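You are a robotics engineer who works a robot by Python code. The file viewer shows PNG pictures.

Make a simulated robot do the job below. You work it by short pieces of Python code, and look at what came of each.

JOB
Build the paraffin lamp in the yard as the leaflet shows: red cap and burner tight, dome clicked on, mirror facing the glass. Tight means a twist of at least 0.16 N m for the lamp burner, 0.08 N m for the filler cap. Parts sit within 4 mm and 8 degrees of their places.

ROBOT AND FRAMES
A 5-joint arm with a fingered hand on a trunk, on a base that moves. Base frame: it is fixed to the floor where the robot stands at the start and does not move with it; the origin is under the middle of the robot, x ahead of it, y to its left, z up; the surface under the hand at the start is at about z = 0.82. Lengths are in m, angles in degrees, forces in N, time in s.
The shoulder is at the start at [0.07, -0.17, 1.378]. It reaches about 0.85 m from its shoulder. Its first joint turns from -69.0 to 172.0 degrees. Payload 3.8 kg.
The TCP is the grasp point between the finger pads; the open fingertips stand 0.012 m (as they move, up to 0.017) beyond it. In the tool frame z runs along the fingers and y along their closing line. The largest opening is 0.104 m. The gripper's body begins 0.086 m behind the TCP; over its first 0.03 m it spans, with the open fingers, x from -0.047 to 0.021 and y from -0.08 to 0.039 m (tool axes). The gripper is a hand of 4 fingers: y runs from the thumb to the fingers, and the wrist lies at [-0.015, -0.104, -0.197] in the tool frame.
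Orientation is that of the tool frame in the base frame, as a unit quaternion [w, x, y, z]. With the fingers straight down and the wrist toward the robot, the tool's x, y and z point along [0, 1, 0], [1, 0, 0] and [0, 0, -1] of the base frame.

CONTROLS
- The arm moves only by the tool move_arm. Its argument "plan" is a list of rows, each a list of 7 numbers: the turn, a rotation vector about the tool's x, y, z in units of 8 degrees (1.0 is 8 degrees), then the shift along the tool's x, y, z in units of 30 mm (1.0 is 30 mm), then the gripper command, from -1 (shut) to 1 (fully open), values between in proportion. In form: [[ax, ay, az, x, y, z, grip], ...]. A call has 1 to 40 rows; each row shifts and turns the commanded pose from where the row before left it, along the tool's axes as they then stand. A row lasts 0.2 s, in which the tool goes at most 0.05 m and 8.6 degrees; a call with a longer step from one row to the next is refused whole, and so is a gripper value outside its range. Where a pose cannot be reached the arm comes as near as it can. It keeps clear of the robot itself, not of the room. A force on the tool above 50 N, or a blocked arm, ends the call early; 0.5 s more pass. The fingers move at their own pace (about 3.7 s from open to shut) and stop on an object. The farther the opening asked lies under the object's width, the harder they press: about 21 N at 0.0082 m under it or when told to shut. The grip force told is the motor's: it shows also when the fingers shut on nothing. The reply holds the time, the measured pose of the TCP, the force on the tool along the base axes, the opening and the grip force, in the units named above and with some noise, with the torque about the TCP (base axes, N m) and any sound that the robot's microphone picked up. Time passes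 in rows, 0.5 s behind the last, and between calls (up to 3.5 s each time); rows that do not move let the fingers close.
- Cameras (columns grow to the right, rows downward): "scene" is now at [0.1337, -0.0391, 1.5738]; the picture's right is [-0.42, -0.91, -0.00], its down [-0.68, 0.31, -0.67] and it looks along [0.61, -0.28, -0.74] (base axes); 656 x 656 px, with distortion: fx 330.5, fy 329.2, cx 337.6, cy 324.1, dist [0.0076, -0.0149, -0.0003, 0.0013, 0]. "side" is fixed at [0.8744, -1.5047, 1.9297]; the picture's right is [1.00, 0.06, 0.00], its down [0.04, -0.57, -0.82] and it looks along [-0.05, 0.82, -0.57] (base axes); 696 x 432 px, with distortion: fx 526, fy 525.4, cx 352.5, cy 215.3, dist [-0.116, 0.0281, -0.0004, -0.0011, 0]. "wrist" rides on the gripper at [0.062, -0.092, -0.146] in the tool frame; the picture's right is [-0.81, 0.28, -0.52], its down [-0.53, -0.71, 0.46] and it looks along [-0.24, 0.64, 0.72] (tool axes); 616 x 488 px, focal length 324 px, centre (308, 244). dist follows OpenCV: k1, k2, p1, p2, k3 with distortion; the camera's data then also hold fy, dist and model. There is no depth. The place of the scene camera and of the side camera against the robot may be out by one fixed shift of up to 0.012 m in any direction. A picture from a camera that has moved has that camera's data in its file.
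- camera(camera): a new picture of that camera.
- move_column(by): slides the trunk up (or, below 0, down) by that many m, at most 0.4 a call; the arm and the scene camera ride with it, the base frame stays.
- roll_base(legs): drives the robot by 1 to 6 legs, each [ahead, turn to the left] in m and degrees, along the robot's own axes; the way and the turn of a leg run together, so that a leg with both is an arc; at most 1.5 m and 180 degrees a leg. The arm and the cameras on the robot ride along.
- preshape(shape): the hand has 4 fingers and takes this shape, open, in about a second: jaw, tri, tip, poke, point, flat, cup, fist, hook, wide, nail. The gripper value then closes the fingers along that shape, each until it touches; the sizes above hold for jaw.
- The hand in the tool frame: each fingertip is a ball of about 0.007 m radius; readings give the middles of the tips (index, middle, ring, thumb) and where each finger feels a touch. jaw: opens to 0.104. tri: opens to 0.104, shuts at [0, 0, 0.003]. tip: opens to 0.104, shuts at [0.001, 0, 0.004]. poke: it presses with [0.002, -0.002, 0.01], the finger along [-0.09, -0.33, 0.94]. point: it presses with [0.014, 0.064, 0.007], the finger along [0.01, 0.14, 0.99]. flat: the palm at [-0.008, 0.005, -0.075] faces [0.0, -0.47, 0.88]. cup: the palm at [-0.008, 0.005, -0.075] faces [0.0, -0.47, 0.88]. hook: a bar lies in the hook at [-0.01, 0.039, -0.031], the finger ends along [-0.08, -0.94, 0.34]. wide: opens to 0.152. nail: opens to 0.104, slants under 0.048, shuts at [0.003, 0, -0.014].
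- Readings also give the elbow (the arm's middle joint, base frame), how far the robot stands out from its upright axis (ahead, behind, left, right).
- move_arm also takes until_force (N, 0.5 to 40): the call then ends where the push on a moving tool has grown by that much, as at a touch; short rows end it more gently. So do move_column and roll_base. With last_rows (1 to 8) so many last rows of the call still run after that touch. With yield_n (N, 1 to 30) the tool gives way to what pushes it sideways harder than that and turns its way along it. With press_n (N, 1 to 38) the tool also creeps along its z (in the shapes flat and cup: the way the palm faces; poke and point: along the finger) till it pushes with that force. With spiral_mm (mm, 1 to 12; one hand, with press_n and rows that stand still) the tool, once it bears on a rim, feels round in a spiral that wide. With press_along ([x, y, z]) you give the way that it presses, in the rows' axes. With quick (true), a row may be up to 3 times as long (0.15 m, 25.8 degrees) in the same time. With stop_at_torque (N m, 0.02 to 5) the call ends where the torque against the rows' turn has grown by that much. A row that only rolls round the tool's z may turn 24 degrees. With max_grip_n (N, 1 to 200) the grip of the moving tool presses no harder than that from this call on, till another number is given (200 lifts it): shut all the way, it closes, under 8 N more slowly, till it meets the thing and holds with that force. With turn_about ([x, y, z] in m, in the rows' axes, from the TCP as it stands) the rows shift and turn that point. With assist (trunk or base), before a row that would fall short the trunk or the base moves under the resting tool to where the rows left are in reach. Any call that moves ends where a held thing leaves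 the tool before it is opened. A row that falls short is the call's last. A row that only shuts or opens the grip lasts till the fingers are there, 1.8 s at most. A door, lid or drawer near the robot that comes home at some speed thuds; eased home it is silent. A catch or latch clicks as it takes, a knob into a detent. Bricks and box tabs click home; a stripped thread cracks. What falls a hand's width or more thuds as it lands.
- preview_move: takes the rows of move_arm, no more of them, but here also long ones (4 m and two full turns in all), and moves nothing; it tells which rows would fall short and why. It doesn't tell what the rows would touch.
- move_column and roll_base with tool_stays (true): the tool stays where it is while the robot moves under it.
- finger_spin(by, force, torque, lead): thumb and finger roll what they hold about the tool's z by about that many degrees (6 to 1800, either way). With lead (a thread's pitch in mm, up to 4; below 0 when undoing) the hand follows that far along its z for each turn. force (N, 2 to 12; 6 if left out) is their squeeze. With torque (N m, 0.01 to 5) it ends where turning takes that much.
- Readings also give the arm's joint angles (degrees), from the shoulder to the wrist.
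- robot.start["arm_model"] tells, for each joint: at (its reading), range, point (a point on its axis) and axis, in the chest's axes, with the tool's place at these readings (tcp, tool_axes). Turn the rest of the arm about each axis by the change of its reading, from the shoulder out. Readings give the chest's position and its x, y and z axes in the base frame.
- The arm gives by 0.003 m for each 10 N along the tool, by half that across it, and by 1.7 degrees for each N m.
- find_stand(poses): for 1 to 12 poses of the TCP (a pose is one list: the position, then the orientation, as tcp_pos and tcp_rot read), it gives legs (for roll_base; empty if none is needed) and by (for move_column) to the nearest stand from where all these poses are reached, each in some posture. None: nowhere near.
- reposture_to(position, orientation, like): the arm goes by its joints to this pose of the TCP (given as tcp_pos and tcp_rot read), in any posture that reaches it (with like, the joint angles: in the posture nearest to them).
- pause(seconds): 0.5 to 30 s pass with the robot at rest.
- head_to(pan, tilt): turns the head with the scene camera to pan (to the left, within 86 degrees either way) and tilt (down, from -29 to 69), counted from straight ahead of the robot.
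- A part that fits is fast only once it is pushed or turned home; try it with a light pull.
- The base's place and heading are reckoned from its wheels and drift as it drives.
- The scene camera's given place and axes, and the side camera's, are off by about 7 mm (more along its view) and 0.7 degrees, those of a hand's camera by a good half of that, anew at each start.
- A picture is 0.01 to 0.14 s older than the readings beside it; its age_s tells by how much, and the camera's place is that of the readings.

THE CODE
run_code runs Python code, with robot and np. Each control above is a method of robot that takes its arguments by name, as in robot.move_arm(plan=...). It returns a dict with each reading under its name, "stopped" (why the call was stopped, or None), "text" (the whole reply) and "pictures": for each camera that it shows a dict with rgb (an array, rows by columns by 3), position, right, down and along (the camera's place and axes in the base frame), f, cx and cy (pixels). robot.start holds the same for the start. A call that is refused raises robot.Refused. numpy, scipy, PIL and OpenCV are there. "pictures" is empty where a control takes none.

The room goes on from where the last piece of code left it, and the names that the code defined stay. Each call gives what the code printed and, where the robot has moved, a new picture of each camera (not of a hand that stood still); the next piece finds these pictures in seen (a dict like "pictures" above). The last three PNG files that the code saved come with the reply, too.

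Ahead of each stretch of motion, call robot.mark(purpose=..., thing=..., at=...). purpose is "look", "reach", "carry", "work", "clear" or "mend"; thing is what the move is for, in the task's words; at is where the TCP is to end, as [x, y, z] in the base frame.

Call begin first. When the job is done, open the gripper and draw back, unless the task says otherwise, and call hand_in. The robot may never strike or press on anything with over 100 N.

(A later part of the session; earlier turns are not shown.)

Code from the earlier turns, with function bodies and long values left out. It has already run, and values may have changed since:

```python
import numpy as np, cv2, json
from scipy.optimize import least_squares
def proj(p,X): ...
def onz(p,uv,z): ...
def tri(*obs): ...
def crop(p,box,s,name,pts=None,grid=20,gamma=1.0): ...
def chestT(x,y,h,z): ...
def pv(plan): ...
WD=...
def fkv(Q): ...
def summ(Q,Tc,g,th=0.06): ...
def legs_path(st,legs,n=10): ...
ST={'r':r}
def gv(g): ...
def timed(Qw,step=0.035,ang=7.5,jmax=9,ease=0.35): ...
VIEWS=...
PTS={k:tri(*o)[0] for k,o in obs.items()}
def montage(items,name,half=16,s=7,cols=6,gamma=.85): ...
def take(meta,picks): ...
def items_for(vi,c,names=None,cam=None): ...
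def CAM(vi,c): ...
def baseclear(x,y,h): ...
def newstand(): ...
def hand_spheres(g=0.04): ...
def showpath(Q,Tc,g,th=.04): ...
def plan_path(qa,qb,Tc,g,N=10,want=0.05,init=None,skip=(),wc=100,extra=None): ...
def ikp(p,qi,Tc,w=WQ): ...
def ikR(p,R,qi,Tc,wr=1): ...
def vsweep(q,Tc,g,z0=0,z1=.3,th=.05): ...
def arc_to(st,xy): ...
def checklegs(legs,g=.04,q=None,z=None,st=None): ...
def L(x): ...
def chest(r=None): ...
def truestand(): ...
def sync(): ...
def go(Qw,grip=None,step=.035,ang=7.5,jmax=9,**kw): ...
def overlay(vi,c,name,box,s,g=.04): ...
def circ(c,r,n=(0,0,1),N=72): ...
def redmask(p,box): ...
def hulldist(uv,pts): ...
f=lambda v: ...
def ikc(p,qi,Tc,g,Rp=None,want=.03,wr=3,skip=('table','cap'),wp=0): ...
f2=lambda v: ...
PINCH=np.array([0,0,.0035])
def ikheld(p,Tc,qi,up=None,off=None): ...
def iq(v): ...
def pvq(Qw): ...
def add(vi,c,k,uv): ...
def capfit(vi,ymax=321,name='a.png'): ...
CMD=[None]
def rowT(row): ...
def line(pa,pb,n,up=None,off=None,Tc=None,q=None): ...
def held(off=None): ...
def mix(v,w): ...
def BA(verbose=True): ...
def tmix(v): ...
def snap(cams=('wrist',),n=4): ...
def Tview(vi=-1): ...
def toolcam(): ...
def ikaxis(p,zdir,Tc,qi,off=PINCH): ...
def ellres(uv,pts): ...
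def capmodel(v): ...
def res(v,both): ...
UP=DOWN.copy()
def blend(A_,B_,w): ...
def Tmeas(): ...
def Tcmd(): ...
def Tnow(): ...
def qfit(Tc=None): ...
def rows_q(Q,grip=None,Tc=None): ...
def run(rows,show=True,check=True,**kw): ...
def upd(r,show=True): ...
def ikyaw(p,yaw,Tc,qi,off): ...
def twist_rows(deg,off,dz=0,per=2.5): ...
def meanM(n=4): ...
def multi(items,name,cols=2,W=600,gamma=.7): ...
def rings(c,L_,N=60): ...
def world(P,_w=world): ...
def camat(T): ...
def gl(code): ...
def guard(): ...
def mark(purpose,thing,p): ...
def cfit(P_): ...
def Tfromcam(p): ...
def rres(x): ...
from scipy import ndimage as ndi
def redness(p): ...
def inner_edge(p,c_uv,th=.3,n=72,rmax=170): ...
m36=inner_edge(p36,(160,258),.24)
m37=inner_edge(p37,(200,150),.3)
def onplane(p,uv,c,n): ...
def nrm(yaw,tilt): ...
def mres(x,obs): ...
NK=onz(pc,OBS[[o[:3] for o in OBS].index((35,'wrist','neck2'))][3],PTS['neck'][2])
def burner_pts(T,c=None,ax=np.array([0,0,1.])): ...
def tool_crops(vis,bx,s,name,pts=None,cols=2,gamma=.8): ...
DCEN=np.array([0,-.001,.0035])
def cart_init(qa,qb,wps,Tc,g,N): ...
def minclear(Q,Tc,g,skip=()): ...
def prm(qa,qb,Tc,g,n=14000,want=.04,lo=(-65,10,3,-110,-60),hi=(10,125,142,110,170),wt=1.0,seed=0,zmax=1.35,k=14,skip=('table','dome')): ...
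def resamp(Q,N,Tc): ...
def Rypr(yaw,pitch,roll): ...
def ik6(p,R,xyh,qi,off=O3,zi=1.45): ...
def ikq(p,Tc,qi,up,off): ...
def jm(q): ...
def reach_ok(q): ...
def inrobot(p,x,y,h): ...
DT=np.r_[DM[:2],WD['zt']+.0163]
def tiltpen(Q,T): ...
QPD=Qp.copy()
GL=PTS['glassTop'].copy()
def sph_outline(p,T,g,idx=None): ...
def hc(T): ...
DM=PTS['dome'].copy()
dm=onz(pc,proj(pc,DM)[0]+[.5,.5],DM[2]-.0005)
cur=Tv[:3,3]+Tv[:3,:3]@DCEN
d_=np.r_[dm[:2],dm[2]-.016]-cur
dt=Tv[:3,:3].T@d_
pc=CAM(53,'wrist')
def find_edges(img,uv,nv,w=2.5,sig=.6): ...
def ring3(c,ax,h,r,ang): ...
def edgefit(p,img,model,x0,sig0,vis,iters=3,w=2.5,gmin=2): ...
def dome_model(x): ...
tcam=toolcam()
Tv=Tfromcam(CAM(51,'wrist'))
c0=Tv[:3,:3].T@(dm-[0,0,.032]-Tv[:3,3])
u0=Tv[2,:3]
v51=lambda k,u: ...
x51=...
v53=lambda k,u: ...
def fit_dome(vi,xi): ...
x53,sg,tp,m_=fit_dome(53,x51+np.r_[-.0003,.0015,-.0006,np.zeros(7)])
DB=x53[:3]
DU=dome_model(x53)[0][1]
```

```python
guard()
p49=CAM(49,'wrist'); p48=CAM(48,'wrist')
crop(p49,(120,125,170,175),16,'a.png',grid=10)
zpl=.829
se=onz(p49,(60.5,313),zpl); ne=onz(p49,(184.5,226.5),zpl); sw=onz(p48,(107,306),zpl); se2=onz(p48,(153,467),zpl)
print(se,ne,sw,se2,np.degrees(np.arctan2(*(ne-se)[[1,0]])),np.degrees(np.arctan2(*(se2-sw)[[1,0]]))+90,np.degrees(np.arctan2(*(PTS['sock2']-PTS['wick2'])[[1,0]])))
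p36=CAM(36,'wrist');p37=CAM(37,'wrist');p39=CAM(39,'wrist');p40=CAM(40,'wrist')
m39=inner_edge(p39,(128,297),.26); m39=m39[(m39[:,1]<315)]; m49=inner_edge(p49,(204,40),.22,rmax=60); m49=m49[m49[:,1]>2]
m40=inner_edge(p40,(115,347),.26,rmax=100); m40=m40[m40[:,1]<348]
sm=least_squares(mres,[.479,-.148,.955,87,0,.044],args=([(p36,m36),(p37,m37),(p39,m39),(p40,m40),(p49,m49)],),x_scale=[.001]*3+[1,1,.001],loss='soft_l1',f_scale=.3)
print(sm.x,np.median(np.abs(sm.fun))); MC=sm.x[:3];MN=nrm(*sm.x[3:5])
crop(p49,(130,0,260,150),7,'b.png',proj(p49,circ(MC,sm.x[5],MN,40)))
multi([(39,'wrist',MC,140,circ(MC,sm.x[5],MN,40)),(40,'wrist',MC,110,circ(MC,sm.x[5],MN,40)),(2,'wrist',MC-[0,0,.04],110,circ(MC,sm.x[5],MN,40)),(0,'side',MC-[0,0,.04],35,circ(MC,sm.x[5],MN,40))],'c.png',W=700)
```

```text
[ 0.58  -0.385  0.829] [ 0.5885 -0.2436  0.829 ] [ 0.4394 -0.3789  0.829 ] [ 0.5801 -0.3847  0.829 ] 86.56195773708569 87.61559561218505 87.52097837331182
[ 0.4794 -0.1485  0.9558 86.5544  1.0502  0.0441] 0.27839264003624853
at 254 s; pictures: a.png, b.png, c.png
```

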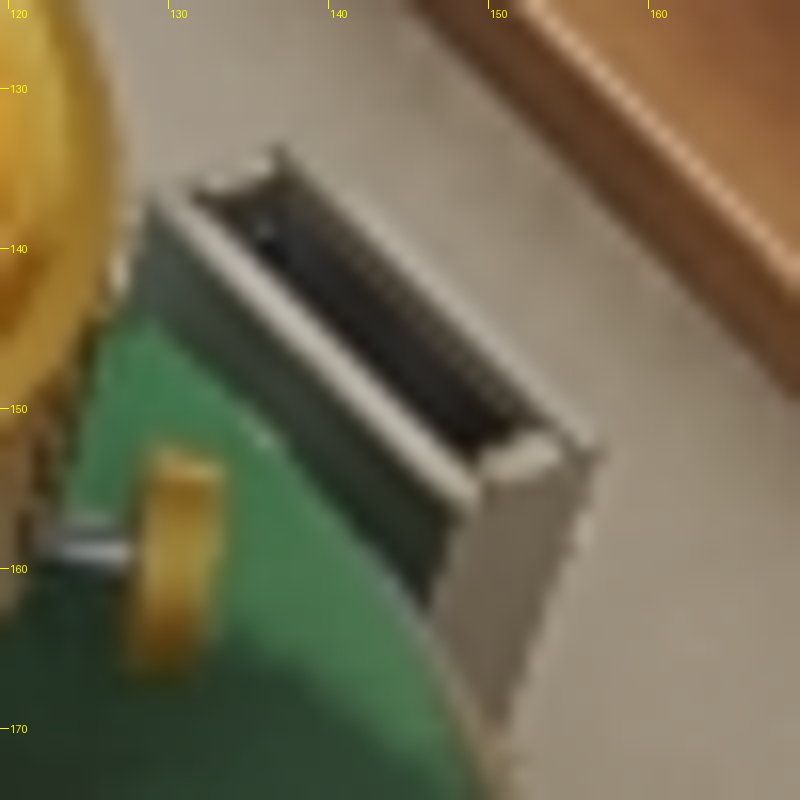

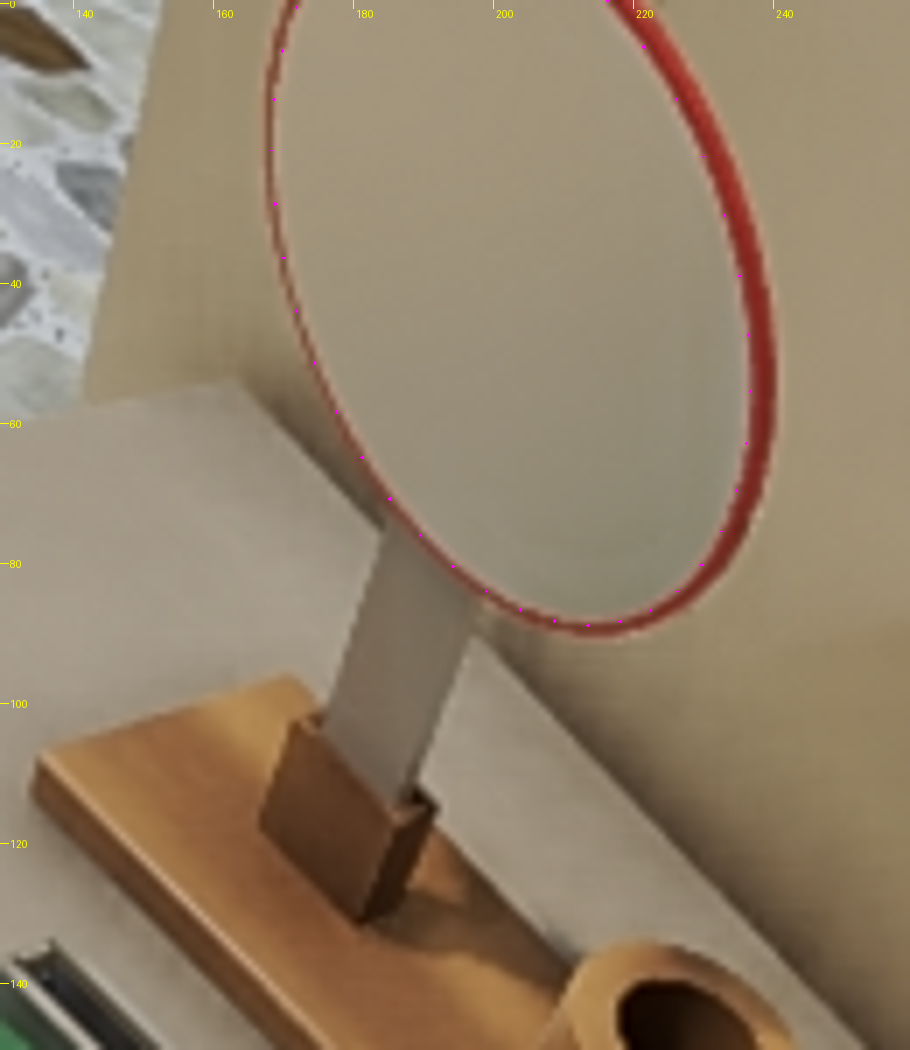

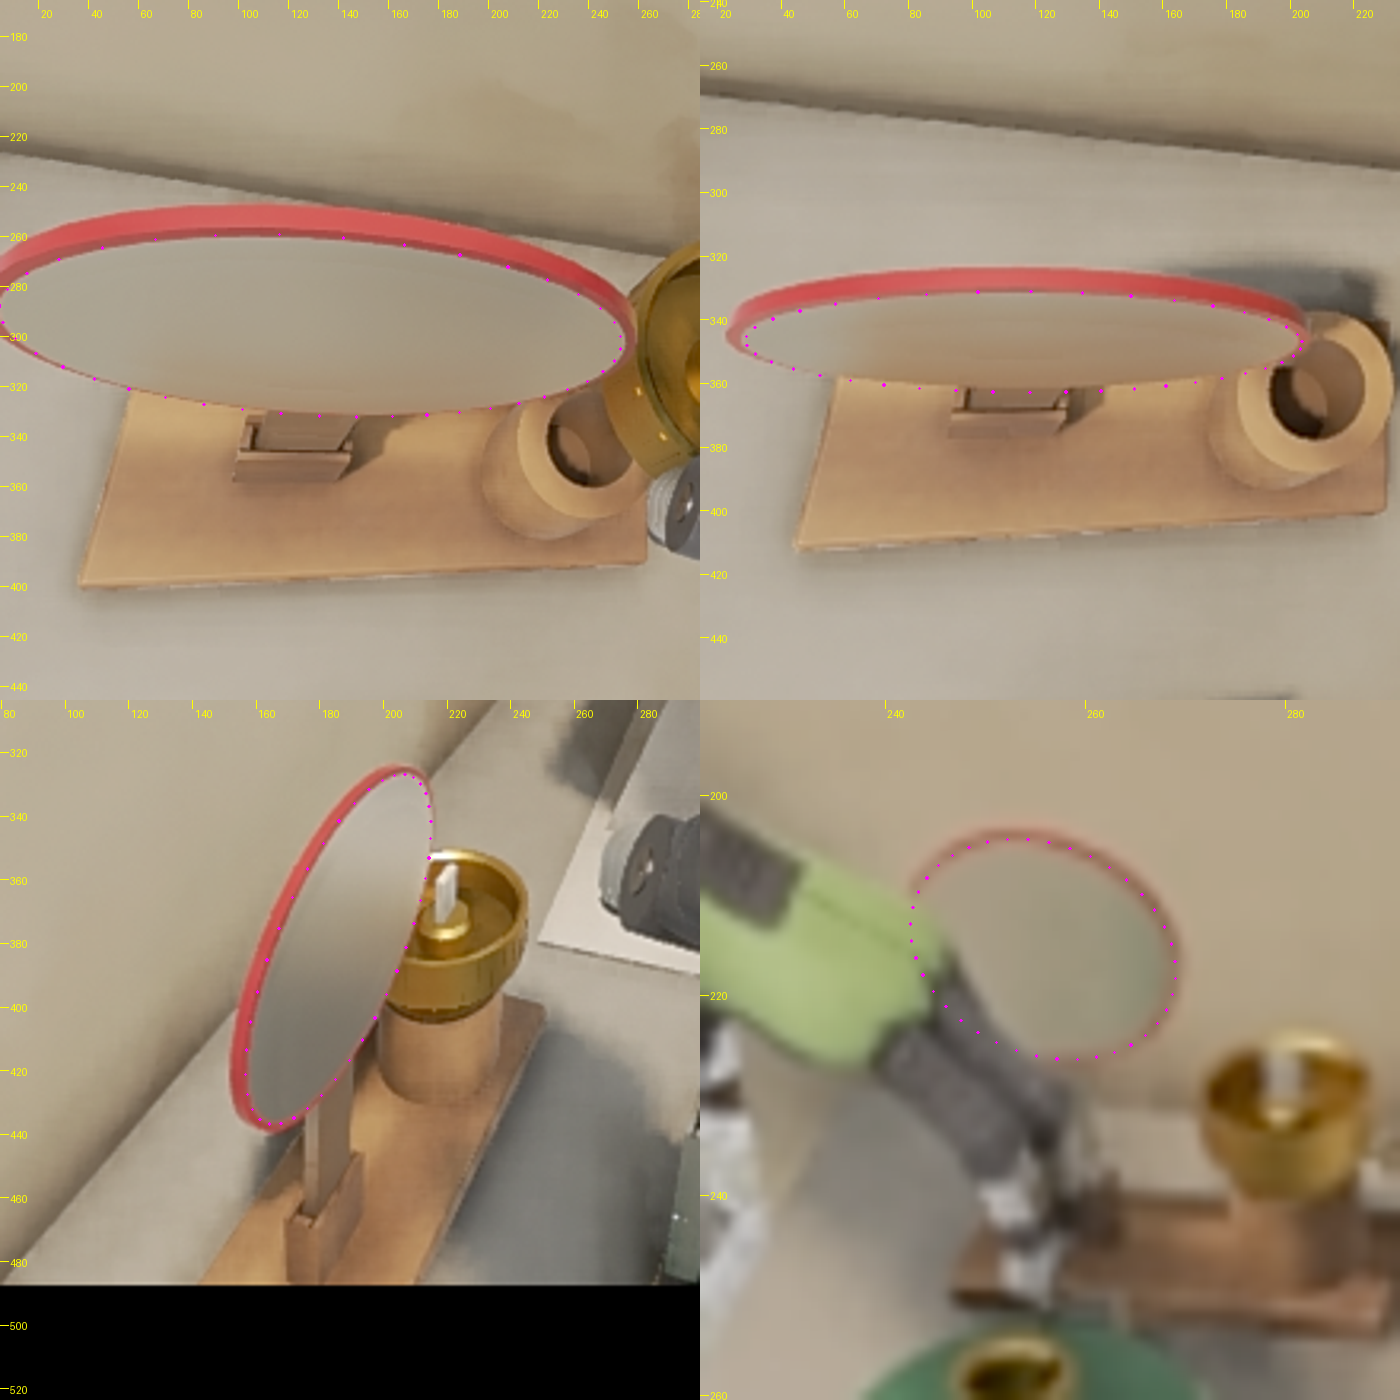

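```python
guard(); st=truestand(); Tc=chest()
NK=np.r_[PTS['wick2'][:2],.9194]; SK_=np.r_[PTS['sock2'][:2],.894]
for bk in (.05,.06):
  for h_ in (124,127,130):
    BP=legs_path(st[:3],[[-bk,h_-st[2]]]); xy=BP[-1][:2]; Ch=chestT(*xy,h_,st[3]); print('bk',bk,'H',h_,xy,np.min([baseclear(*b) for b in BP],0).round(3))
    qs_=[ikq(np.r_[NK[:2],z_],Ch,np.array([-20,0,120,-70,-30.]),DU,DB) for z_ in (.985,.938)]
    print('   dome',[(q.round(),reach_ok(q)) for q in qs_])
    for ro in (10,13,16):
        a_=ik6(np.array([.479,-.147,.985]),Rypr(87,0,ro),(*xy,h_),[-5,10,110,-70,45],PINCH)
        b_=ik6(np.r_[SK_[:2],1.062],Rypr(87,0,ro),(*xy,h_),[-10,10,130,-80,45],PINCH)
        print('   mirror roll',ro,'pick',a_[0].round(),'%.3f %.0e'%a_[1:],'place hover',b_[0].round(),'%.3f %.0e'%b_[1:])
    print('   glass hover',[(hh,ikq(np.r_[NK[:2],1.136],chestT(*xy,hh,st[3]),np.array([-5,0,140,-100,0.]),UP,PINCH).round()) for hh in (120,h_)])
print('leg',tri((CAM(3,'scene'),(510,461)),(CAM(4,'scene'),(411.3,634.5))))
```

```text
bk 0.05 H 124 [ 0.5812 -0.7357] [0.065 0.047 0.049]
   dome [(array([-16.,   1., 123., -70., -25.]), {'legs': [], 'by': 0.0}), (array([-17.,   1., 114., -60., -25.]), {'legs': [], 'by': 0.0})]
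   mirror roll 10 pick [  30.   14.  120. -114.   37.] 1.221 2e+00 place hover [  10.   14.  139. -114.   42.] 1.352 2e+01
   mirror roll 13 pick [ 15.  14. 113. -92.  42.] 1.339 3e-23 place hover [  10.   14.  140. -113.   44.] 1.350 1e-26
   mirror roll 16 pick [  7.  13. 101. -70.  45.] 1.438 8e-26 place hover [ -4.  14. 132. -91.  48.] 1.433 3e-27
   glass hover [(120, array([  -2.,   -1.,  141., -102.,   -1.])), (124, array([  -4.,    5.,  143., -102.,    9.]))]
bk 0.05 H 127 [ 0.5823 -0.735 ] [0.065 0.048 0.052]
   dome [(array([-17.,   5., 124., -69., -19.]), {'legs': [], 'by': 0.0}), (array([-18.,   4., 115., -60., -20.]), {'legs': [], 'by': 0.0})]
   mirror roll 10 pick [ 15.  17. 115. -96.  44.] 1.328 7e-26 place hover [   8.   18.  140. -114.   46.] 1.357 2e-01
   mirror roll 13 pick [  8.  16. 107. -79.  47.] 1.408 9e-27 place hover [ -3.  18. 135. -98.  51.] 1.416 1e-25
   mirror roll 16 pick [  4.  15.  96. -63.  49.] 1.478 3e-26 place hover [ -9.  18. 129. -83.  54.] 1.466 3e-27
   glass hover [(120, array([  -2.,   -1.,  141., -102.,   -1.])), (127, array([  -6.,   10.,  145., -103.,   16.]))]
bk 0.05 H 130 [ 0.5834 -0.7343] [0.065 0.048 0.055]
   dome [(array([-19.,   8., 125., -69., -13.]), {'legs': [], 'by': 0.0}), (array([-20.,   7., 116., -59., -15.]), {'legs': [], 'by': 0.0})]
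   mirror roll 10 pick [  7.  20. 110. -84.  50.] 1.395 1e-26 place hover [  -3.   22.  137. -102.   54.] 1.409 2e-26
   mirror roll 13 pick [  3.  19. 102. -71.  52.] 1.450 2e-26 place hover [ -9.  22. 132. -90.  58.] 1.451 2e-24
   mirror roll 16 pick [  2.  18.  93. -58.  54.] 1.504 2e-25 place hover [-13.  22. 127. -79.  61.] 1.485 1e-22
   glass hover [(120, array([  -2.,   -1.,  141., -102.,   -2.])), (130, array([  -8.,   14.,  146., -103.,   24.]))]
bk 0.06 H 124 [ 0.5859 -0.7445] [0.065 0.038 0.043]
   dome [(array([-14.,   1., 121., -70., -25.]), {'legs': [], 'by': 0.0}), (array([-15.,   1., 113., -60., -25.]), {'legs': [], 'by': 0.0})]
   mirror roll 10 pick [  33.   14.  117. -114.   36.] 1.213 3e+00 place hover [  12.   14.  137. -114.   41.] 1.349 2e+01
   mirror roll 13 pick [ 17.  13. 111. -92.  42.] 1.333 2e-24 place hover [  11.   14.  138. -113.   43.] 1.348 7e-27
   mirror roll 16 pick [  9.  12.  99. -70.  45.] 1.437 3e-25 place hover [ -2.  14. 130. -90.  48.] 1.435 1e-25
   glass hover [(120, array([  -0.,   -1.,  139., -102.,   -1.])), (124, array([  -3.,    5.,  141., -102.,    9.]))]
bk 0.06 H 127 [ 0.5872 -0.7437] [0.065 0.038 0.046]
   dome [(array([-16.,   5., 123., -70., -19.]), {'legs': [], 'by': 0.0}), (array([-17.,   4., 114., -60., -20.]), {'legs': [], 'by': 0.0})]
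   mirror roll 10 pick [ 17.  17. 114. -97.  43.] 1.321 3e-26 place hover [  10.   18.  139. -114.   46.] 1.354 2e-01
   mirror roll 13 pick [  9.  16. 105. -79.  47.] 1.406 6e-26 place hover [ -1.  18. 133. -97.  50.] 1.417 8e-26
   mirror roll 16 pick [  6.  15.  94. -62.  49.] 1.479 5e-26 place hover [ -8.  18. 127. -82.  54.] 1.470 8e-23
   glass hover [(120, array([  -0.,   -1.,  139., -102.,   -1.])), (127, array([  -4.,   10.,  143., -103.,   16.]))]
bk 0.06 H 130 [ 0.5885 -0.7429] [0.065 0.039 0.05 ]
   dome [(array([-18.,   8., 124., -69., -13.]), {'legs': [], 'by': 0.0}), (array([-18.,   7., 115., -60., -15.]), {'legs': [], 'by': 0.0})]
   mirror roll 10 pick [  9.  20. 108. -84.  49.] 1.392 6e-26 place hover [  -1.   22.  135. -102.   53.] 1.409 5e-27
   mirror roll 13 pick [  5.  19. 100. -71.  52.] 1.450 5e-26 place hover [ -7.  22. 130. -89.  57.] 1.453 6e-26
   mirror roll 16 pick [  3.  17.  90. -57.  53.] 1.507 5e-23 place hover [-12.  22. 125. -78.  60.] 1.490 6e-27
   glass hover [(120, array([  -0.,   -1.,  139., -102.,   -2.])), (130, array([  -6.,   14.,  144., -103.,   24.]))]
leg (array([ 0.6408, -1.0442,  0.0124]), [array([0., 0.]), array([-0. , -0.1])])
at 254 s; pictures: scene, wrist, side
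```

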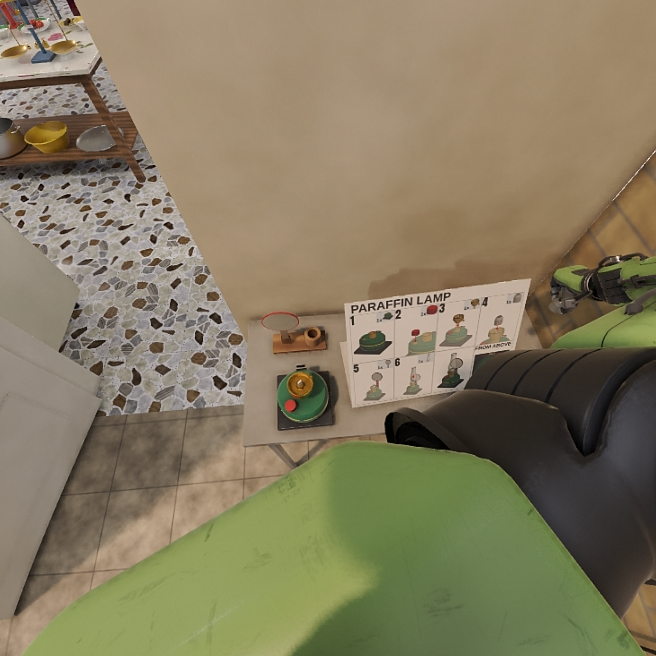

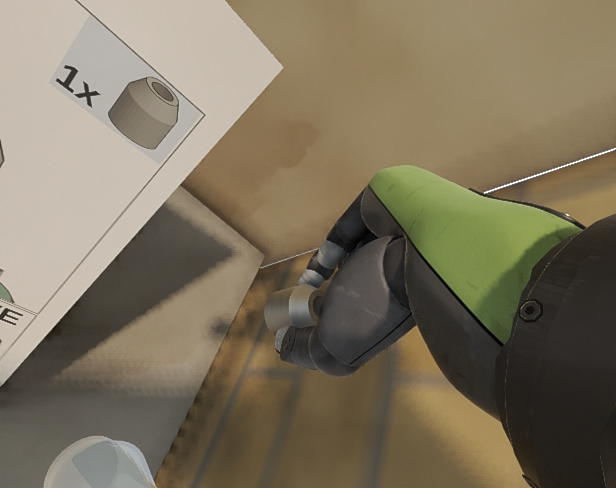

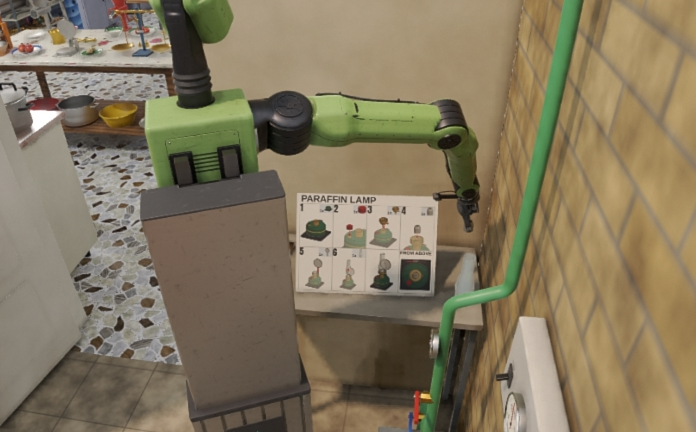

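```python
legs=[[-.05,float(130-st[2])]]; BP=legs_path(st[:3],legs); Ch=chestT(*BP[-1],st[3])
WD['tank']=NK[:2].copy(); WD['ztop']=.955
qh=ikheld(np.r_[NK[:2]+[.006,-.01],.995],Ch,np.array([-19,8,125,-69,-13.]),DU,DB)
showpath([qh],Tc,.03); print(checklegs(legs,.03,q=qh))
qn=qfit()
init=resamp(np.r_[QPD[::-1][:-2],[qh]],12,Tc)
Qp,cost=plan_path(qn,qh,Tc,.03,N=12,want=.04,wc=150,init=init,extra=tiltpen); print(cost)
showpath(Qp,Tc,.03,.05); Qs=timed(Qp); print(len(Qs),summ(Qs,Tc,.03,.06)); print(pv(rows_q(Qs)))
```

```text
[-21.   8. 128. -70. -13.] [ 0.624 -0.281  1.013] [125.   -2.7 -15.6] {'leaf': (0.01, 24)}
end [  0.5834  -0.7343 130.    ] base [0.0655 0.0482 0.0554] {'leaf': (0.01, 0, 24), 'prop': (0.073, 0, 24), 'tank': (0.034, 8, 24)}
[ 0.5168 -0.3243  1.0135]
54.0392233526654
[-62.  84.  67.  -2.  99.] [ 1.145 -0.224  1.011] [ 84.9  -4.8 -15.2] {'leaf': (0.049, 4), 'ewall': (0.044, 17)}
[-60.  81.  76. -26.  88.] [ 1.156 -0.242  1.006] [ 81.9  -2.7 -30.4] {'leaf': (0.041, 4), 'ewall': (0.042, 24)}
[-58.  77.  85. -48.  79.] [ 1.159 -0.269  1.018] [ 78.   -2.7 -44.2] {'leaf': (0.039, 5), 'ewall': (0.038, 24), 'glass': (0.042, 22)}
[-56.  75.  92. -66.  70.] [ 1.151 -0.298  1.037] [ 74.5  -4.7 -55.3] {'leaf': (0.039, 5), 'ewall': (0.044, 24), 'glass': (0.04, 24)}
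[-54.  72. 100. -76.  62.] [ 1.116 -0.318  1.042] [ 74.3  -9.2 -58.6] {'leaf': (0.039, 5), 'glass': (0.039, 24)}
[-52.  67. 107. -79.  54.] [ 1.061 -0.331  1.027] [ 78.1 -14.4 -53.5] {'leaf': (0.043, 6), 'glass': (0.05, 24)}
[-49.  61. 114. -78.  48.] [ 0.998 -0.345  1.005] [ 84.2 -18.3 -44.7] {'leaf': (0.045, 6), 'prop': (0.046, 6)}
[-47.  53. 119. -76.  41.] [ 0.931 -0.36   0.986] [ 91.  -20.1 -35.4] {}
[-45.  45. 124. -74.  33.] [ 0.865 -0.373  0.975] [ 97.5 -20.1 -27. ] {}
[-42.  35. 128. -74.  24.] [ 0.801 -0.381  0.974] [103.8 -18.8 -20.3] {}
[-38.  25. 131. -74.  13.] [ 0.74  -0.376  0.981] [110.3 -15.9 -15.5] {}
[-32.  16. 132. -74.   0.] [ 0.682 -0.348  0.995] [117.4 -10.7 -13.5] {}
[-21.   8. 128. -70. -13.] [ 0.624 -0.281  1.013] [125.   -2.7 -15.6] {'leaf': (0.01, 24)}
27 {'leaf': (0.01, 26, 24), 'prop': (0.046, 13, 6), 'ewall': (0.038, 6, 24), 'glass': (0.039, 10, 24)}
every row is in reach
at 254 s; pictures: scene, wrist, side
```

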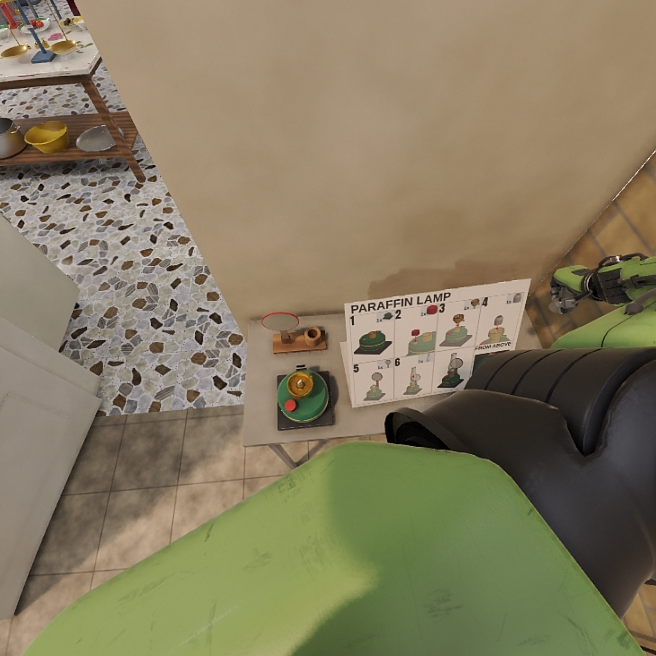

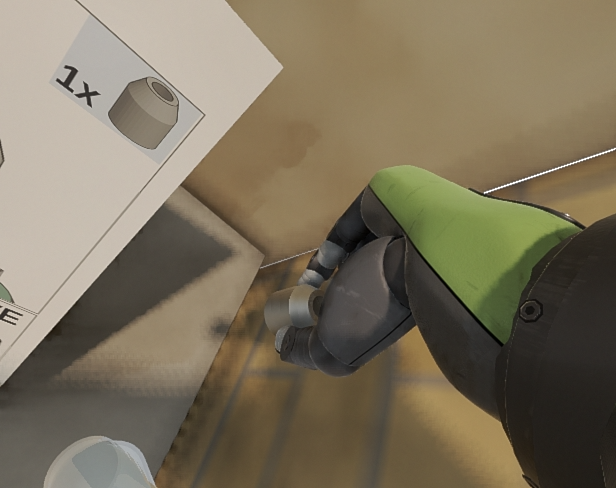

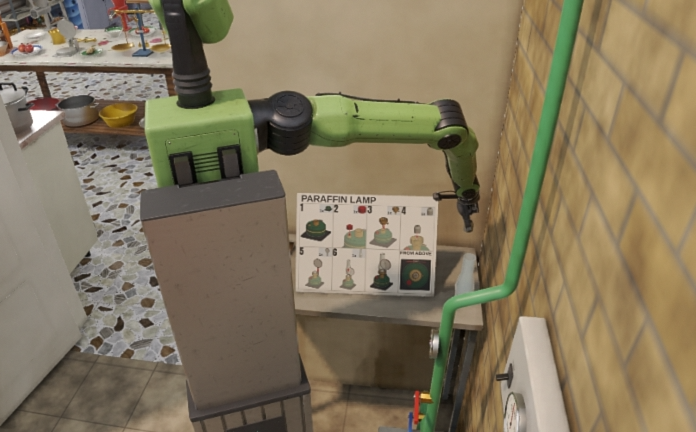

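```python
qh=ikheld(np.r_[NK[:2]+[.018,-.044],.998],Ch,qh,DU,DB)
print(checklegs(legs,.03,q=qh))
init=resamp(np.r_[QPD[::-1][:-2],[qh]],12,Tc)
Qp,cost=plan_path(qn,qh,Tc,.03,N=12,want=.038,wc=150,init=init,extra=tiltpen)
Qs=timed(Qp); sm_=summ(Qs,Tc,.03,.06); print(cost,len(Qs),sm_,(Tc@fkv(Qp)[0])[:,:3,3].round(3))
assert min(v[0] for v in sm_.values())>.03
mark('carry','dome',np.r_[NK[:2],.96])
r=run(rows_q(Qs))
r=upd(robot.roll_base(legs=legs)); CMD[0]=None; newstand()
snap(('scene','wrist','side'),n=6); print(truestand())
its=[]
for c_ in ('scene','wrist'): its+=items_for(54,c_,['wick2','leafTL','leafTR','leafBL','leafbase','tableSW','sock2'],CAM(54,c_))
meta=montage(its,'a.png',half=20,s=7,cols=5)
```

```text
end [  0.5834  -0.7343 130.    ] base [0.0655 0.0482 0.0554] {'leaf': (0.043, 0, 24), 'prop': (0.09, 0, 24), 'tank': (0.039, 9, 24)}
[ 0.5289 -0.3583  1.0165]
20.84478697580756 26 {'leaf': (0.036, 9, 5), 'prop': (0.037, 13, 6), 'ewall': (0.037, 5, 24), 'glass': (0.037, 9, 24)} [[ 1.145 -0.224  1.011]
 [ 1.157 -0.239  1.008]
 [ 1.16  -0.262  1.018]
 [ 1.15  -0.288  1.032]
 [ 1.12  -0.31   1.038]
 [ 1.07  -0.324  1.029]
 [ 1.01  -0.334  1.013]
 [ 0.945 -0.338  0.998]
 [ 0.878 -0.339  0.988]
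 [ 0.811 -0.337  0.986]
 [ 0.747 -0.332  0.99 ]
 [ 0.684 -0.325  1.   ]
 [ 0.624 -0.318  1.016]]
{'stopped': None, 't': 259.8, 'wrist_force': [-0.2, -0.7, -0.5], 'ft_torque': [-0.01, 0.01, -0.05], 'finger_gap': 0.0256, 'gripper_force': 10.1, 'fingertips': [[0.0002, 0.0183, 0.0032], [-0.0079, -0.0032, -0.0592], [-0.0246, -0.0048, -0.0651], [-0.0012, -0.0199, 0.0026]], 'touch': [[0.0, 0.0145, 0.0039], None, None, [-0.0004, -0.0149, 0.0016]], 'joint angles': [-27.6, 6.8, 0.0, 132.6, 0.0, -67.8, -16.5], "joints allow a turn about the tool's z of": [0.0, 0.0]}
   map tcp [ 0.6251 -0.3177  1.0173] [127.7  -2.4 -15.7] err [ 0.7 -0.2  0.9]
{'stopped': None, 't': 261.6, 'wrist_force': [-0.7, 0.0, -0.9], 'ft_torque': [0.03, -0.03, 0.01], 'finger_gap': 0.0256, 'gripper_force': 9.9, 'fingertips': [[0.0002, 0.0183, 0.0032], [-0.0079, -0.0032, -0.0592], [-0.0246, -0.0048, -0.0651], [-0.0012, -0.0199, 0.0026]], 'touch': [[0.0001, 0.0138, 0.0043], None, None, [-0.0014, -0.0156, 0.0015]], 'joint angles': [-27.7, 6.8, 0.0, 132.6, 0.0, -67.8, -16.5]}
view 54
[  0.5821  -0.7346 129.7533   1.4858]
at 262 s; pictures: scene, wrist, side, a.png
```

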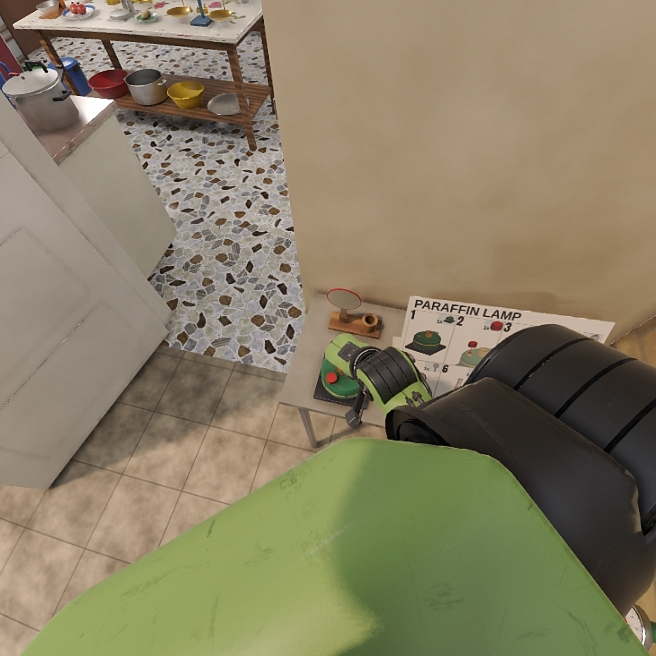

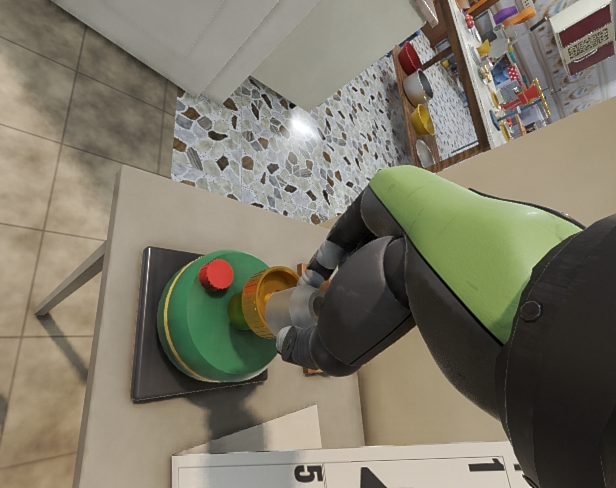

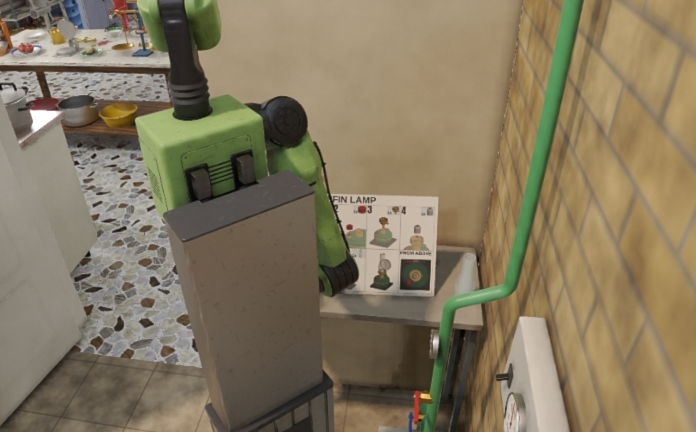

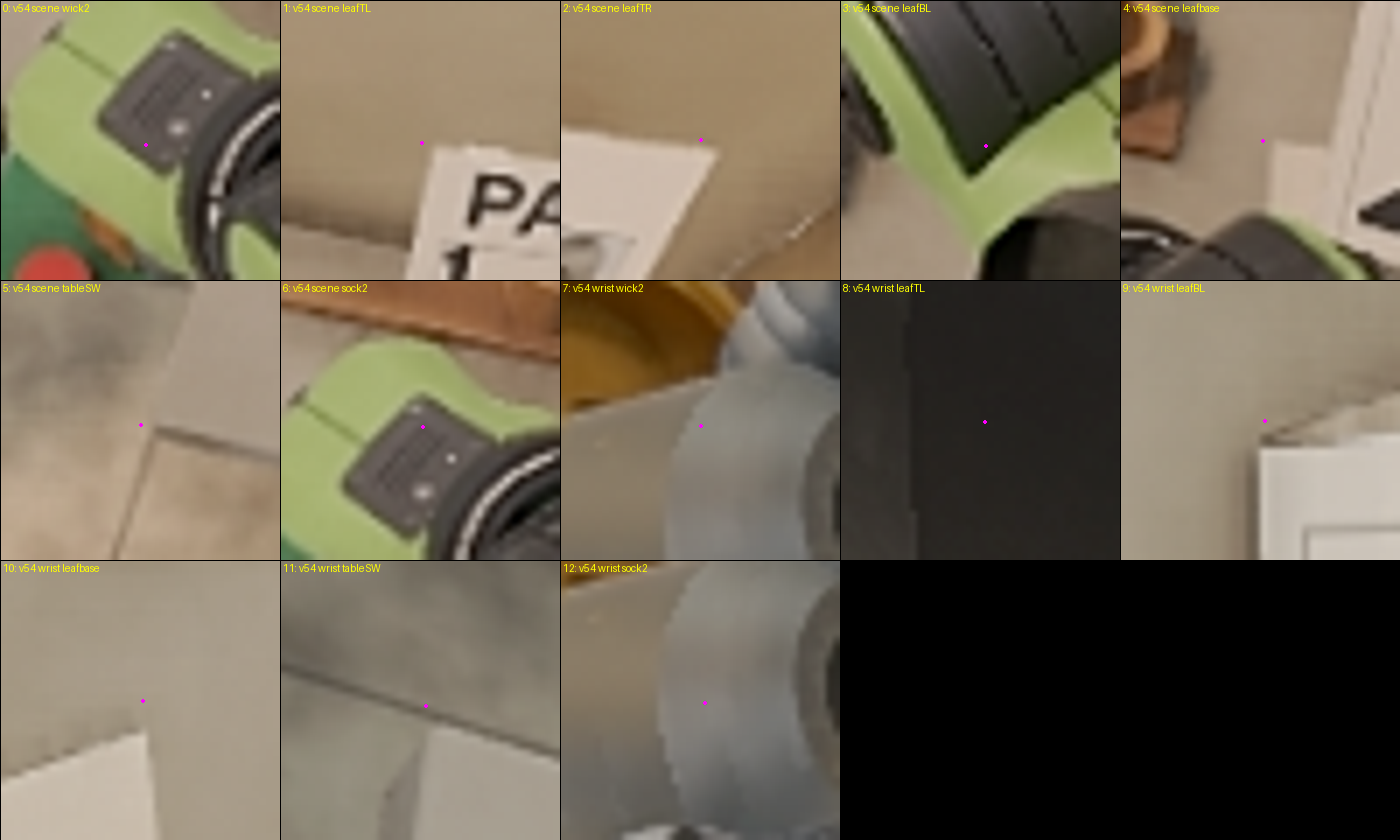

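```python
take(meta,{1:(434,146),2:(720,149),4:(1271,143),9:(1259,449),10:(147,732),11:(427,724)})
BA(['wick2','sock2']); st=truestand(); print(st); Tc=chest(); NK=np.r_[PTS['wick2'][:2],.9194]
x54,sg,tp,m_=fit_dome(54,x53); print(x54,m_); DB=x54[:3]; DU=dome_model(x54)[0][1]
def gal_model(x):
    c=np.r_[x[:2],0]; ax=np.array([0,0,1.]); return [(c,ax,x[2],x[3]),(c,ax,x[2]-x[4],x[3])]
def near_side(p,c): 
    cu=proj(p,np.array([np.r_[c[:2],.95],np.r_[c[:2],.93]])); d=cu[1]-cu[0]; return cu,d/np.linalg.norm(d)
def fit_gal(vi,x0,vis=lambda u:True,sig=(.002,.002,1e-5,1e-5,1e-5)):
    p=CAM(vi,'wrist'); cu,d=near_side(p,x0)
    return edgefit(p,p['rgb'],gal_model,np.array(x0),np.array(sig),lambda k,u:vis(u) and ((u-cu[0])@d<0 if k==0 else (u-cu[1])@d>0))
g0=np.r_[NK[:2],.9495,.029,.018]
for vi_ in (48,49):
    xg,sg,tp,m_=fit_gal(vi_,g0,sig=(.002,.002,.002,.0001,.001)); print(vi_,xg,sg,m_)
xg,sg,tp,m_=fit_gal(54,g0,lambda u:u[0]<262 or u[1]<283 and u[0]<296); print(xg,sg,m_)
crop(CAM(54,'wrist'),(220,250,330,360),8,'a.png',tp)
```

```text
wrist [ 3.9 -1.2 -6.6] [ 0.31 -0.05  0.27] +- [0.5 0.5 0.6] [0.06 0.05 0.06]
odo 5 [-18.2   1.9] 1.63 +- [1.5 1.1 1.9]
sock2 [ 0.5151 -0.2459  0.8934] [0.8 1.1 1.6]
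wick2 [ 0.5121 -0.3132  0.9645] [0.9 0.9 1.3]
cost 134.3 rms 0.41 []
[  0.5814  -0.7337 130.086    1.4858]
[ 0.0032  0.0003  0.0175 -0.2629 -0.054   0.0144  0.0219  0.032   0.0095  0.006 ] 0.09745338400734027
48 [ 0.5122 -0.3143  0.9523  0.029   0.0187] [0.0001 0.0006 0.0009 0.0001 0.0006] 0.13116874656403066
49 [ 0.5142 -0.315   0.9518  0.0291  0.0156] [0.0007 0.0007 0.0011 0.0001 0.0004] 0.22276840080292662
[ 0.5117 -0.3119  0.9495  0.029   0.018 ] [0.0001 0.0001 0.     0.     0.    ] 0.29850799555344193
at 262 s; pictures: a.png
```

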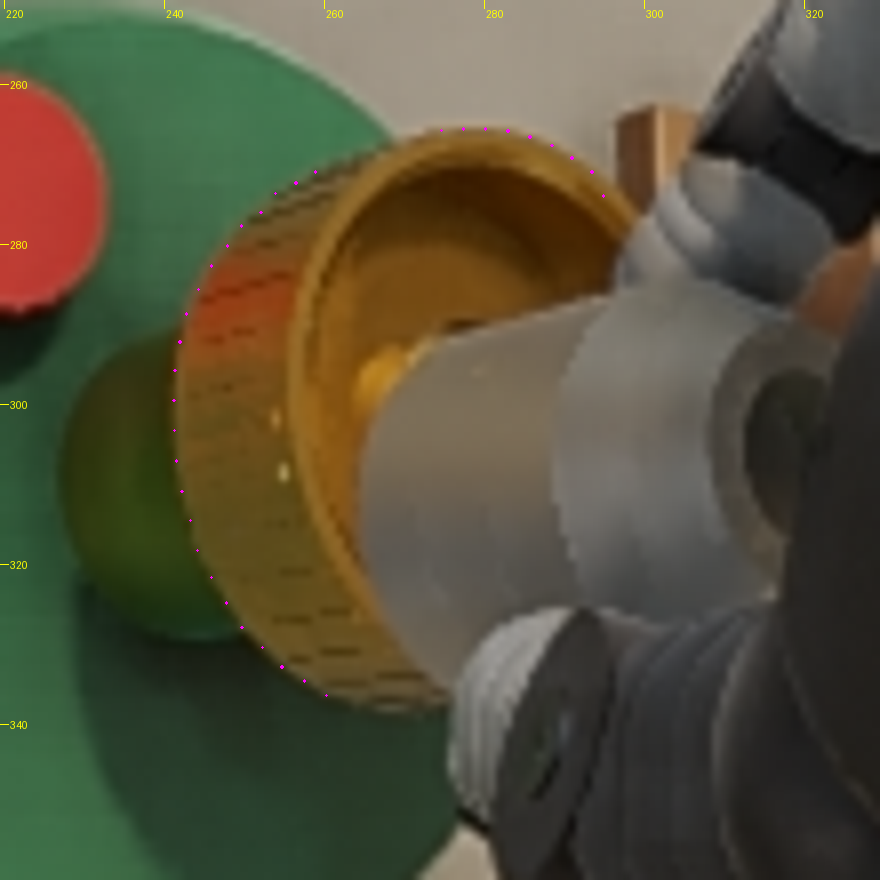

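```python
g0=np.r_[.512,-.3132,.9505,.029,.018]; NK=np.r_[g0[:2],.9194]
Tq=Tcmd(); pb=Tq[:3,3]+Tq[:3,:3]@DB; print(pb)
qa=ikheld(np.r_[pb[:2]*.35+NK[:2]*.65,.988],Tc,qfit(),DU,DB); qb=ikheld(np.r_[NK[:2],.973],Tc,qa,DU,DB)
showpath([qa,qb],Tc,.03)
mark('carry','dome',np.r_[NK[:2],.96])
r=go([qa,qb],step=.02); snap(('scene','wrist'),n=6)
def dome_err(vi,vis):
    global DB,DU
    xd,sg,tp1,m1=fit_dome(vi,x54); pc=CAM(vi,'wrist'); Tv=Tfromcam(pc)
    xg,sg,tp,m2=fit_gal(vi,g0,vis); b_=Tv[:3,3]+Tv[:3,:3]@xd[:3]; u_=Tv[:3,:3]@dome_model(xd)[0][1]
    print('dome in tool',xd[:5],m1,'bottom',b_,'tilt deg',np.degrees(u_[:2]).round(1),'gallery',xg[:2],m2,'err mm',((xg[:2]-b_[:2])*1000).round(1))
    crop(pc,(215,250,345,380),7,'a.png',np.r_[tp,tp1]); return xg[:2]-b_[:2],b_,xd
e_,b_,xd=dome_err(55,lambda u:u[0]<260 or (u[1]<284 and u[0]<294) or (u[1]>340 and u[0]<272))
```

```text
[ 0.5284 -0.3568  0.9996]
[-22.   8. 127. -68. -14.] [ 0.516 -0.329  1.006] [143.7  -3.1 -15.2] {'tank': (0.026, 24)}
[-20.   8. 122. -66. -13.] [ 0.511 -0.314  0.991] [142.9  -3.1 -15.2] {'tank': (0.011, 24)}
{'stopped': None, 't': 263.1, 'wrist_force': [1.0, 0.0, -0.7], 'ft_torque': [0.04, 0.02, 0.03], 'finger_gap': 0.0244, 'gripper_force': 10.3, 'fingertips': [[0.0002, 0.0183, 0.0032], [-0.0079, -0.0032, -0.0592], [-0.0246, -0.0048, -0.0651], [0.0001, -0.0195, 0.003]], 'touch': [[-0.0005, 0.0139, 0.0035], None, None, [-0.001, -0.0157, 0.0034]], 'joint angles': [-19.4, 8.2, 0.0, 122.2, 0.0, -66.7, -13.1], "joints allow a turn about the tool's z of": [0.0, 0.0]}
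   map tcp [ 0.5096 -0.3117  0.9906] [143.   -3.2 -15.3] err [-0.9  2.3 -0.2]
view 55
dome in tool [ 0.0035  0.0002  0.0174 -0.2643 -0.0694] 0.09850149947997532 bottom [ 0.511  -0.3112  0.9729] tilt deg [ 0.7 -0.4] gallery [ 0.5126 -0.3112] 0.2989775457112246 err mm [1.6 0. ]
at 263 s; pictures: scene, wrist, side, a.png
```

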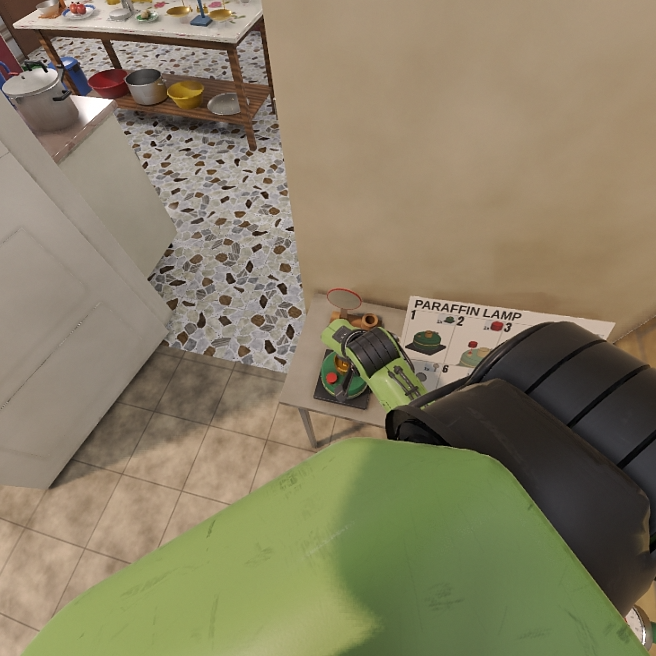

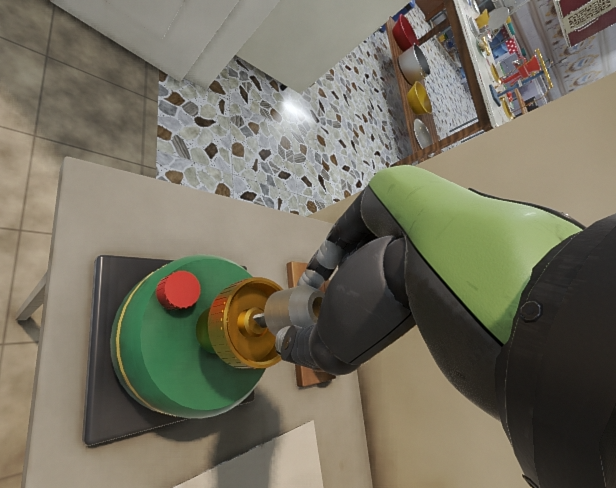

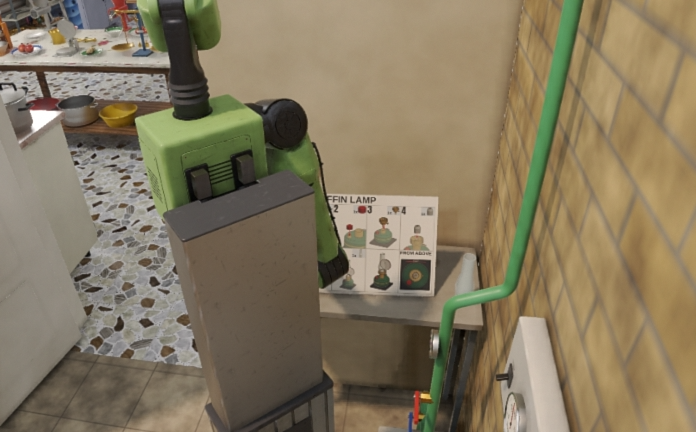

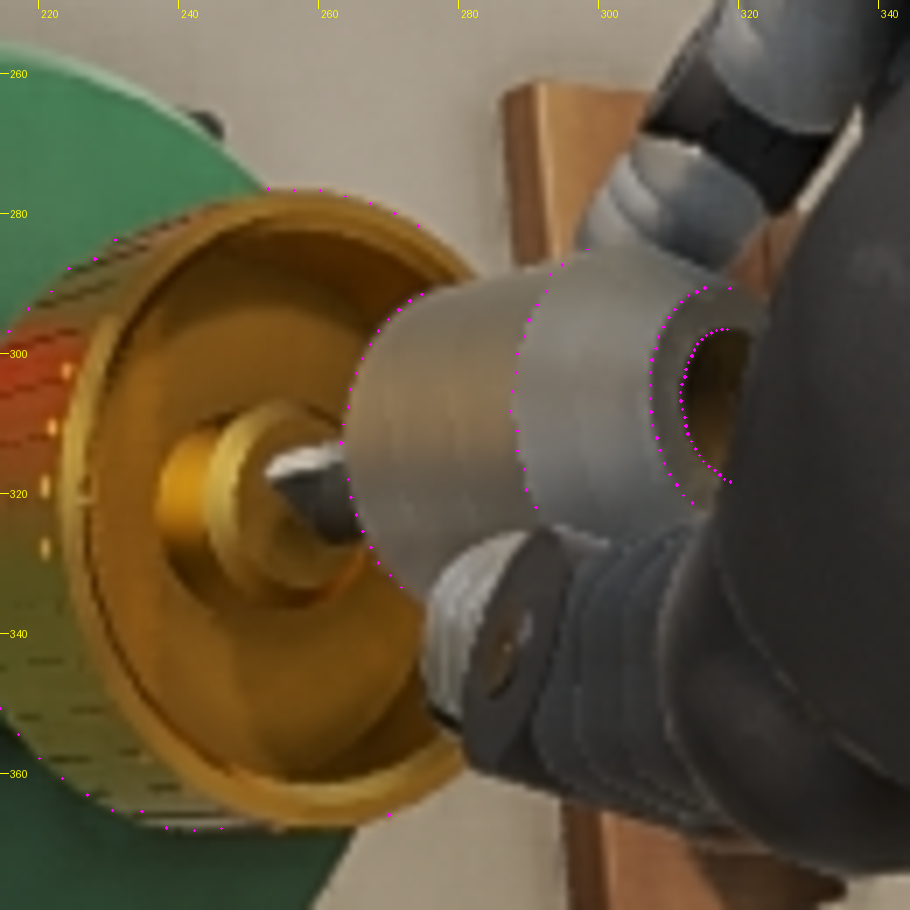

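```python
DB=xd[:3]; DU=dome_model(xd)[0][1]; Tc=chest()
Tq=Tcmd(); pb=Tq[:3,3]+Tq[:3,:3]@DB; tg=pb[:2]+[.0013,-.0003]
qq=qfit(); Ql=[qq]
for z_ in [.969,.964,.959,.954,.951,.949,.9475,.946,.9445,.943,.9415,.94]:
    qq=ikheld(np.r_[tg,z_],Tc,qq,DU,DB); Ql.append(qq)
r=run(rows_q(np.array(Ql)),until_force=3); snap(('wrist',),n=6)
e_,b_,xd=dome_err(56,lambda u:u[0]<260 or (u[1]<284 and u[0]<294) or (u[1]>340 and u[0]<272))
```

```text
{'stopped': None, 't': 265.8, 'wrist_force': [-0.2, -0.6, 1.2], 'ft_torque': [-0.03, -0.04, 0.0], 'finger_gap': 0.0244, 'gripper_force': 10.4, 'fingertips': [[-0.0003, 0.0177, 0.0041], [-0.0079, -0.0032, -0.0592], [-0.0246, -0.0048, -0.0651], [0.0001, -0.0195, 0.003]], 'touch': [[0.0, 0.0135, 0.0037], None, None, [-0.0006, -0.0172, 0.0028]], 'joint angles': [-19.6, 7.7, 0.0, 116.2, 0.0, -61.1, -14.1], "joints allow a turn about the tool's z of": [0.0, 0.0]}
   map tcp [ 0.5117 -0.3124  0.9591] [143.5  -3.8 -15.3] err [0.4 1.2 1.4]
view 56
dome in tool [ 0.0036  0.0003  0.0171 -0.2731 -0.0689] 0.10114718784514397 bottom [ 0.513  -0.3121  0.9416] tilt deg [0.5 0.4] gallery [ 0.5124 -0.3107] 0.18175339344276017 err mm [-0.6  1.4]
at 266 s; pictures: scene, wrist, side, a.png
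```

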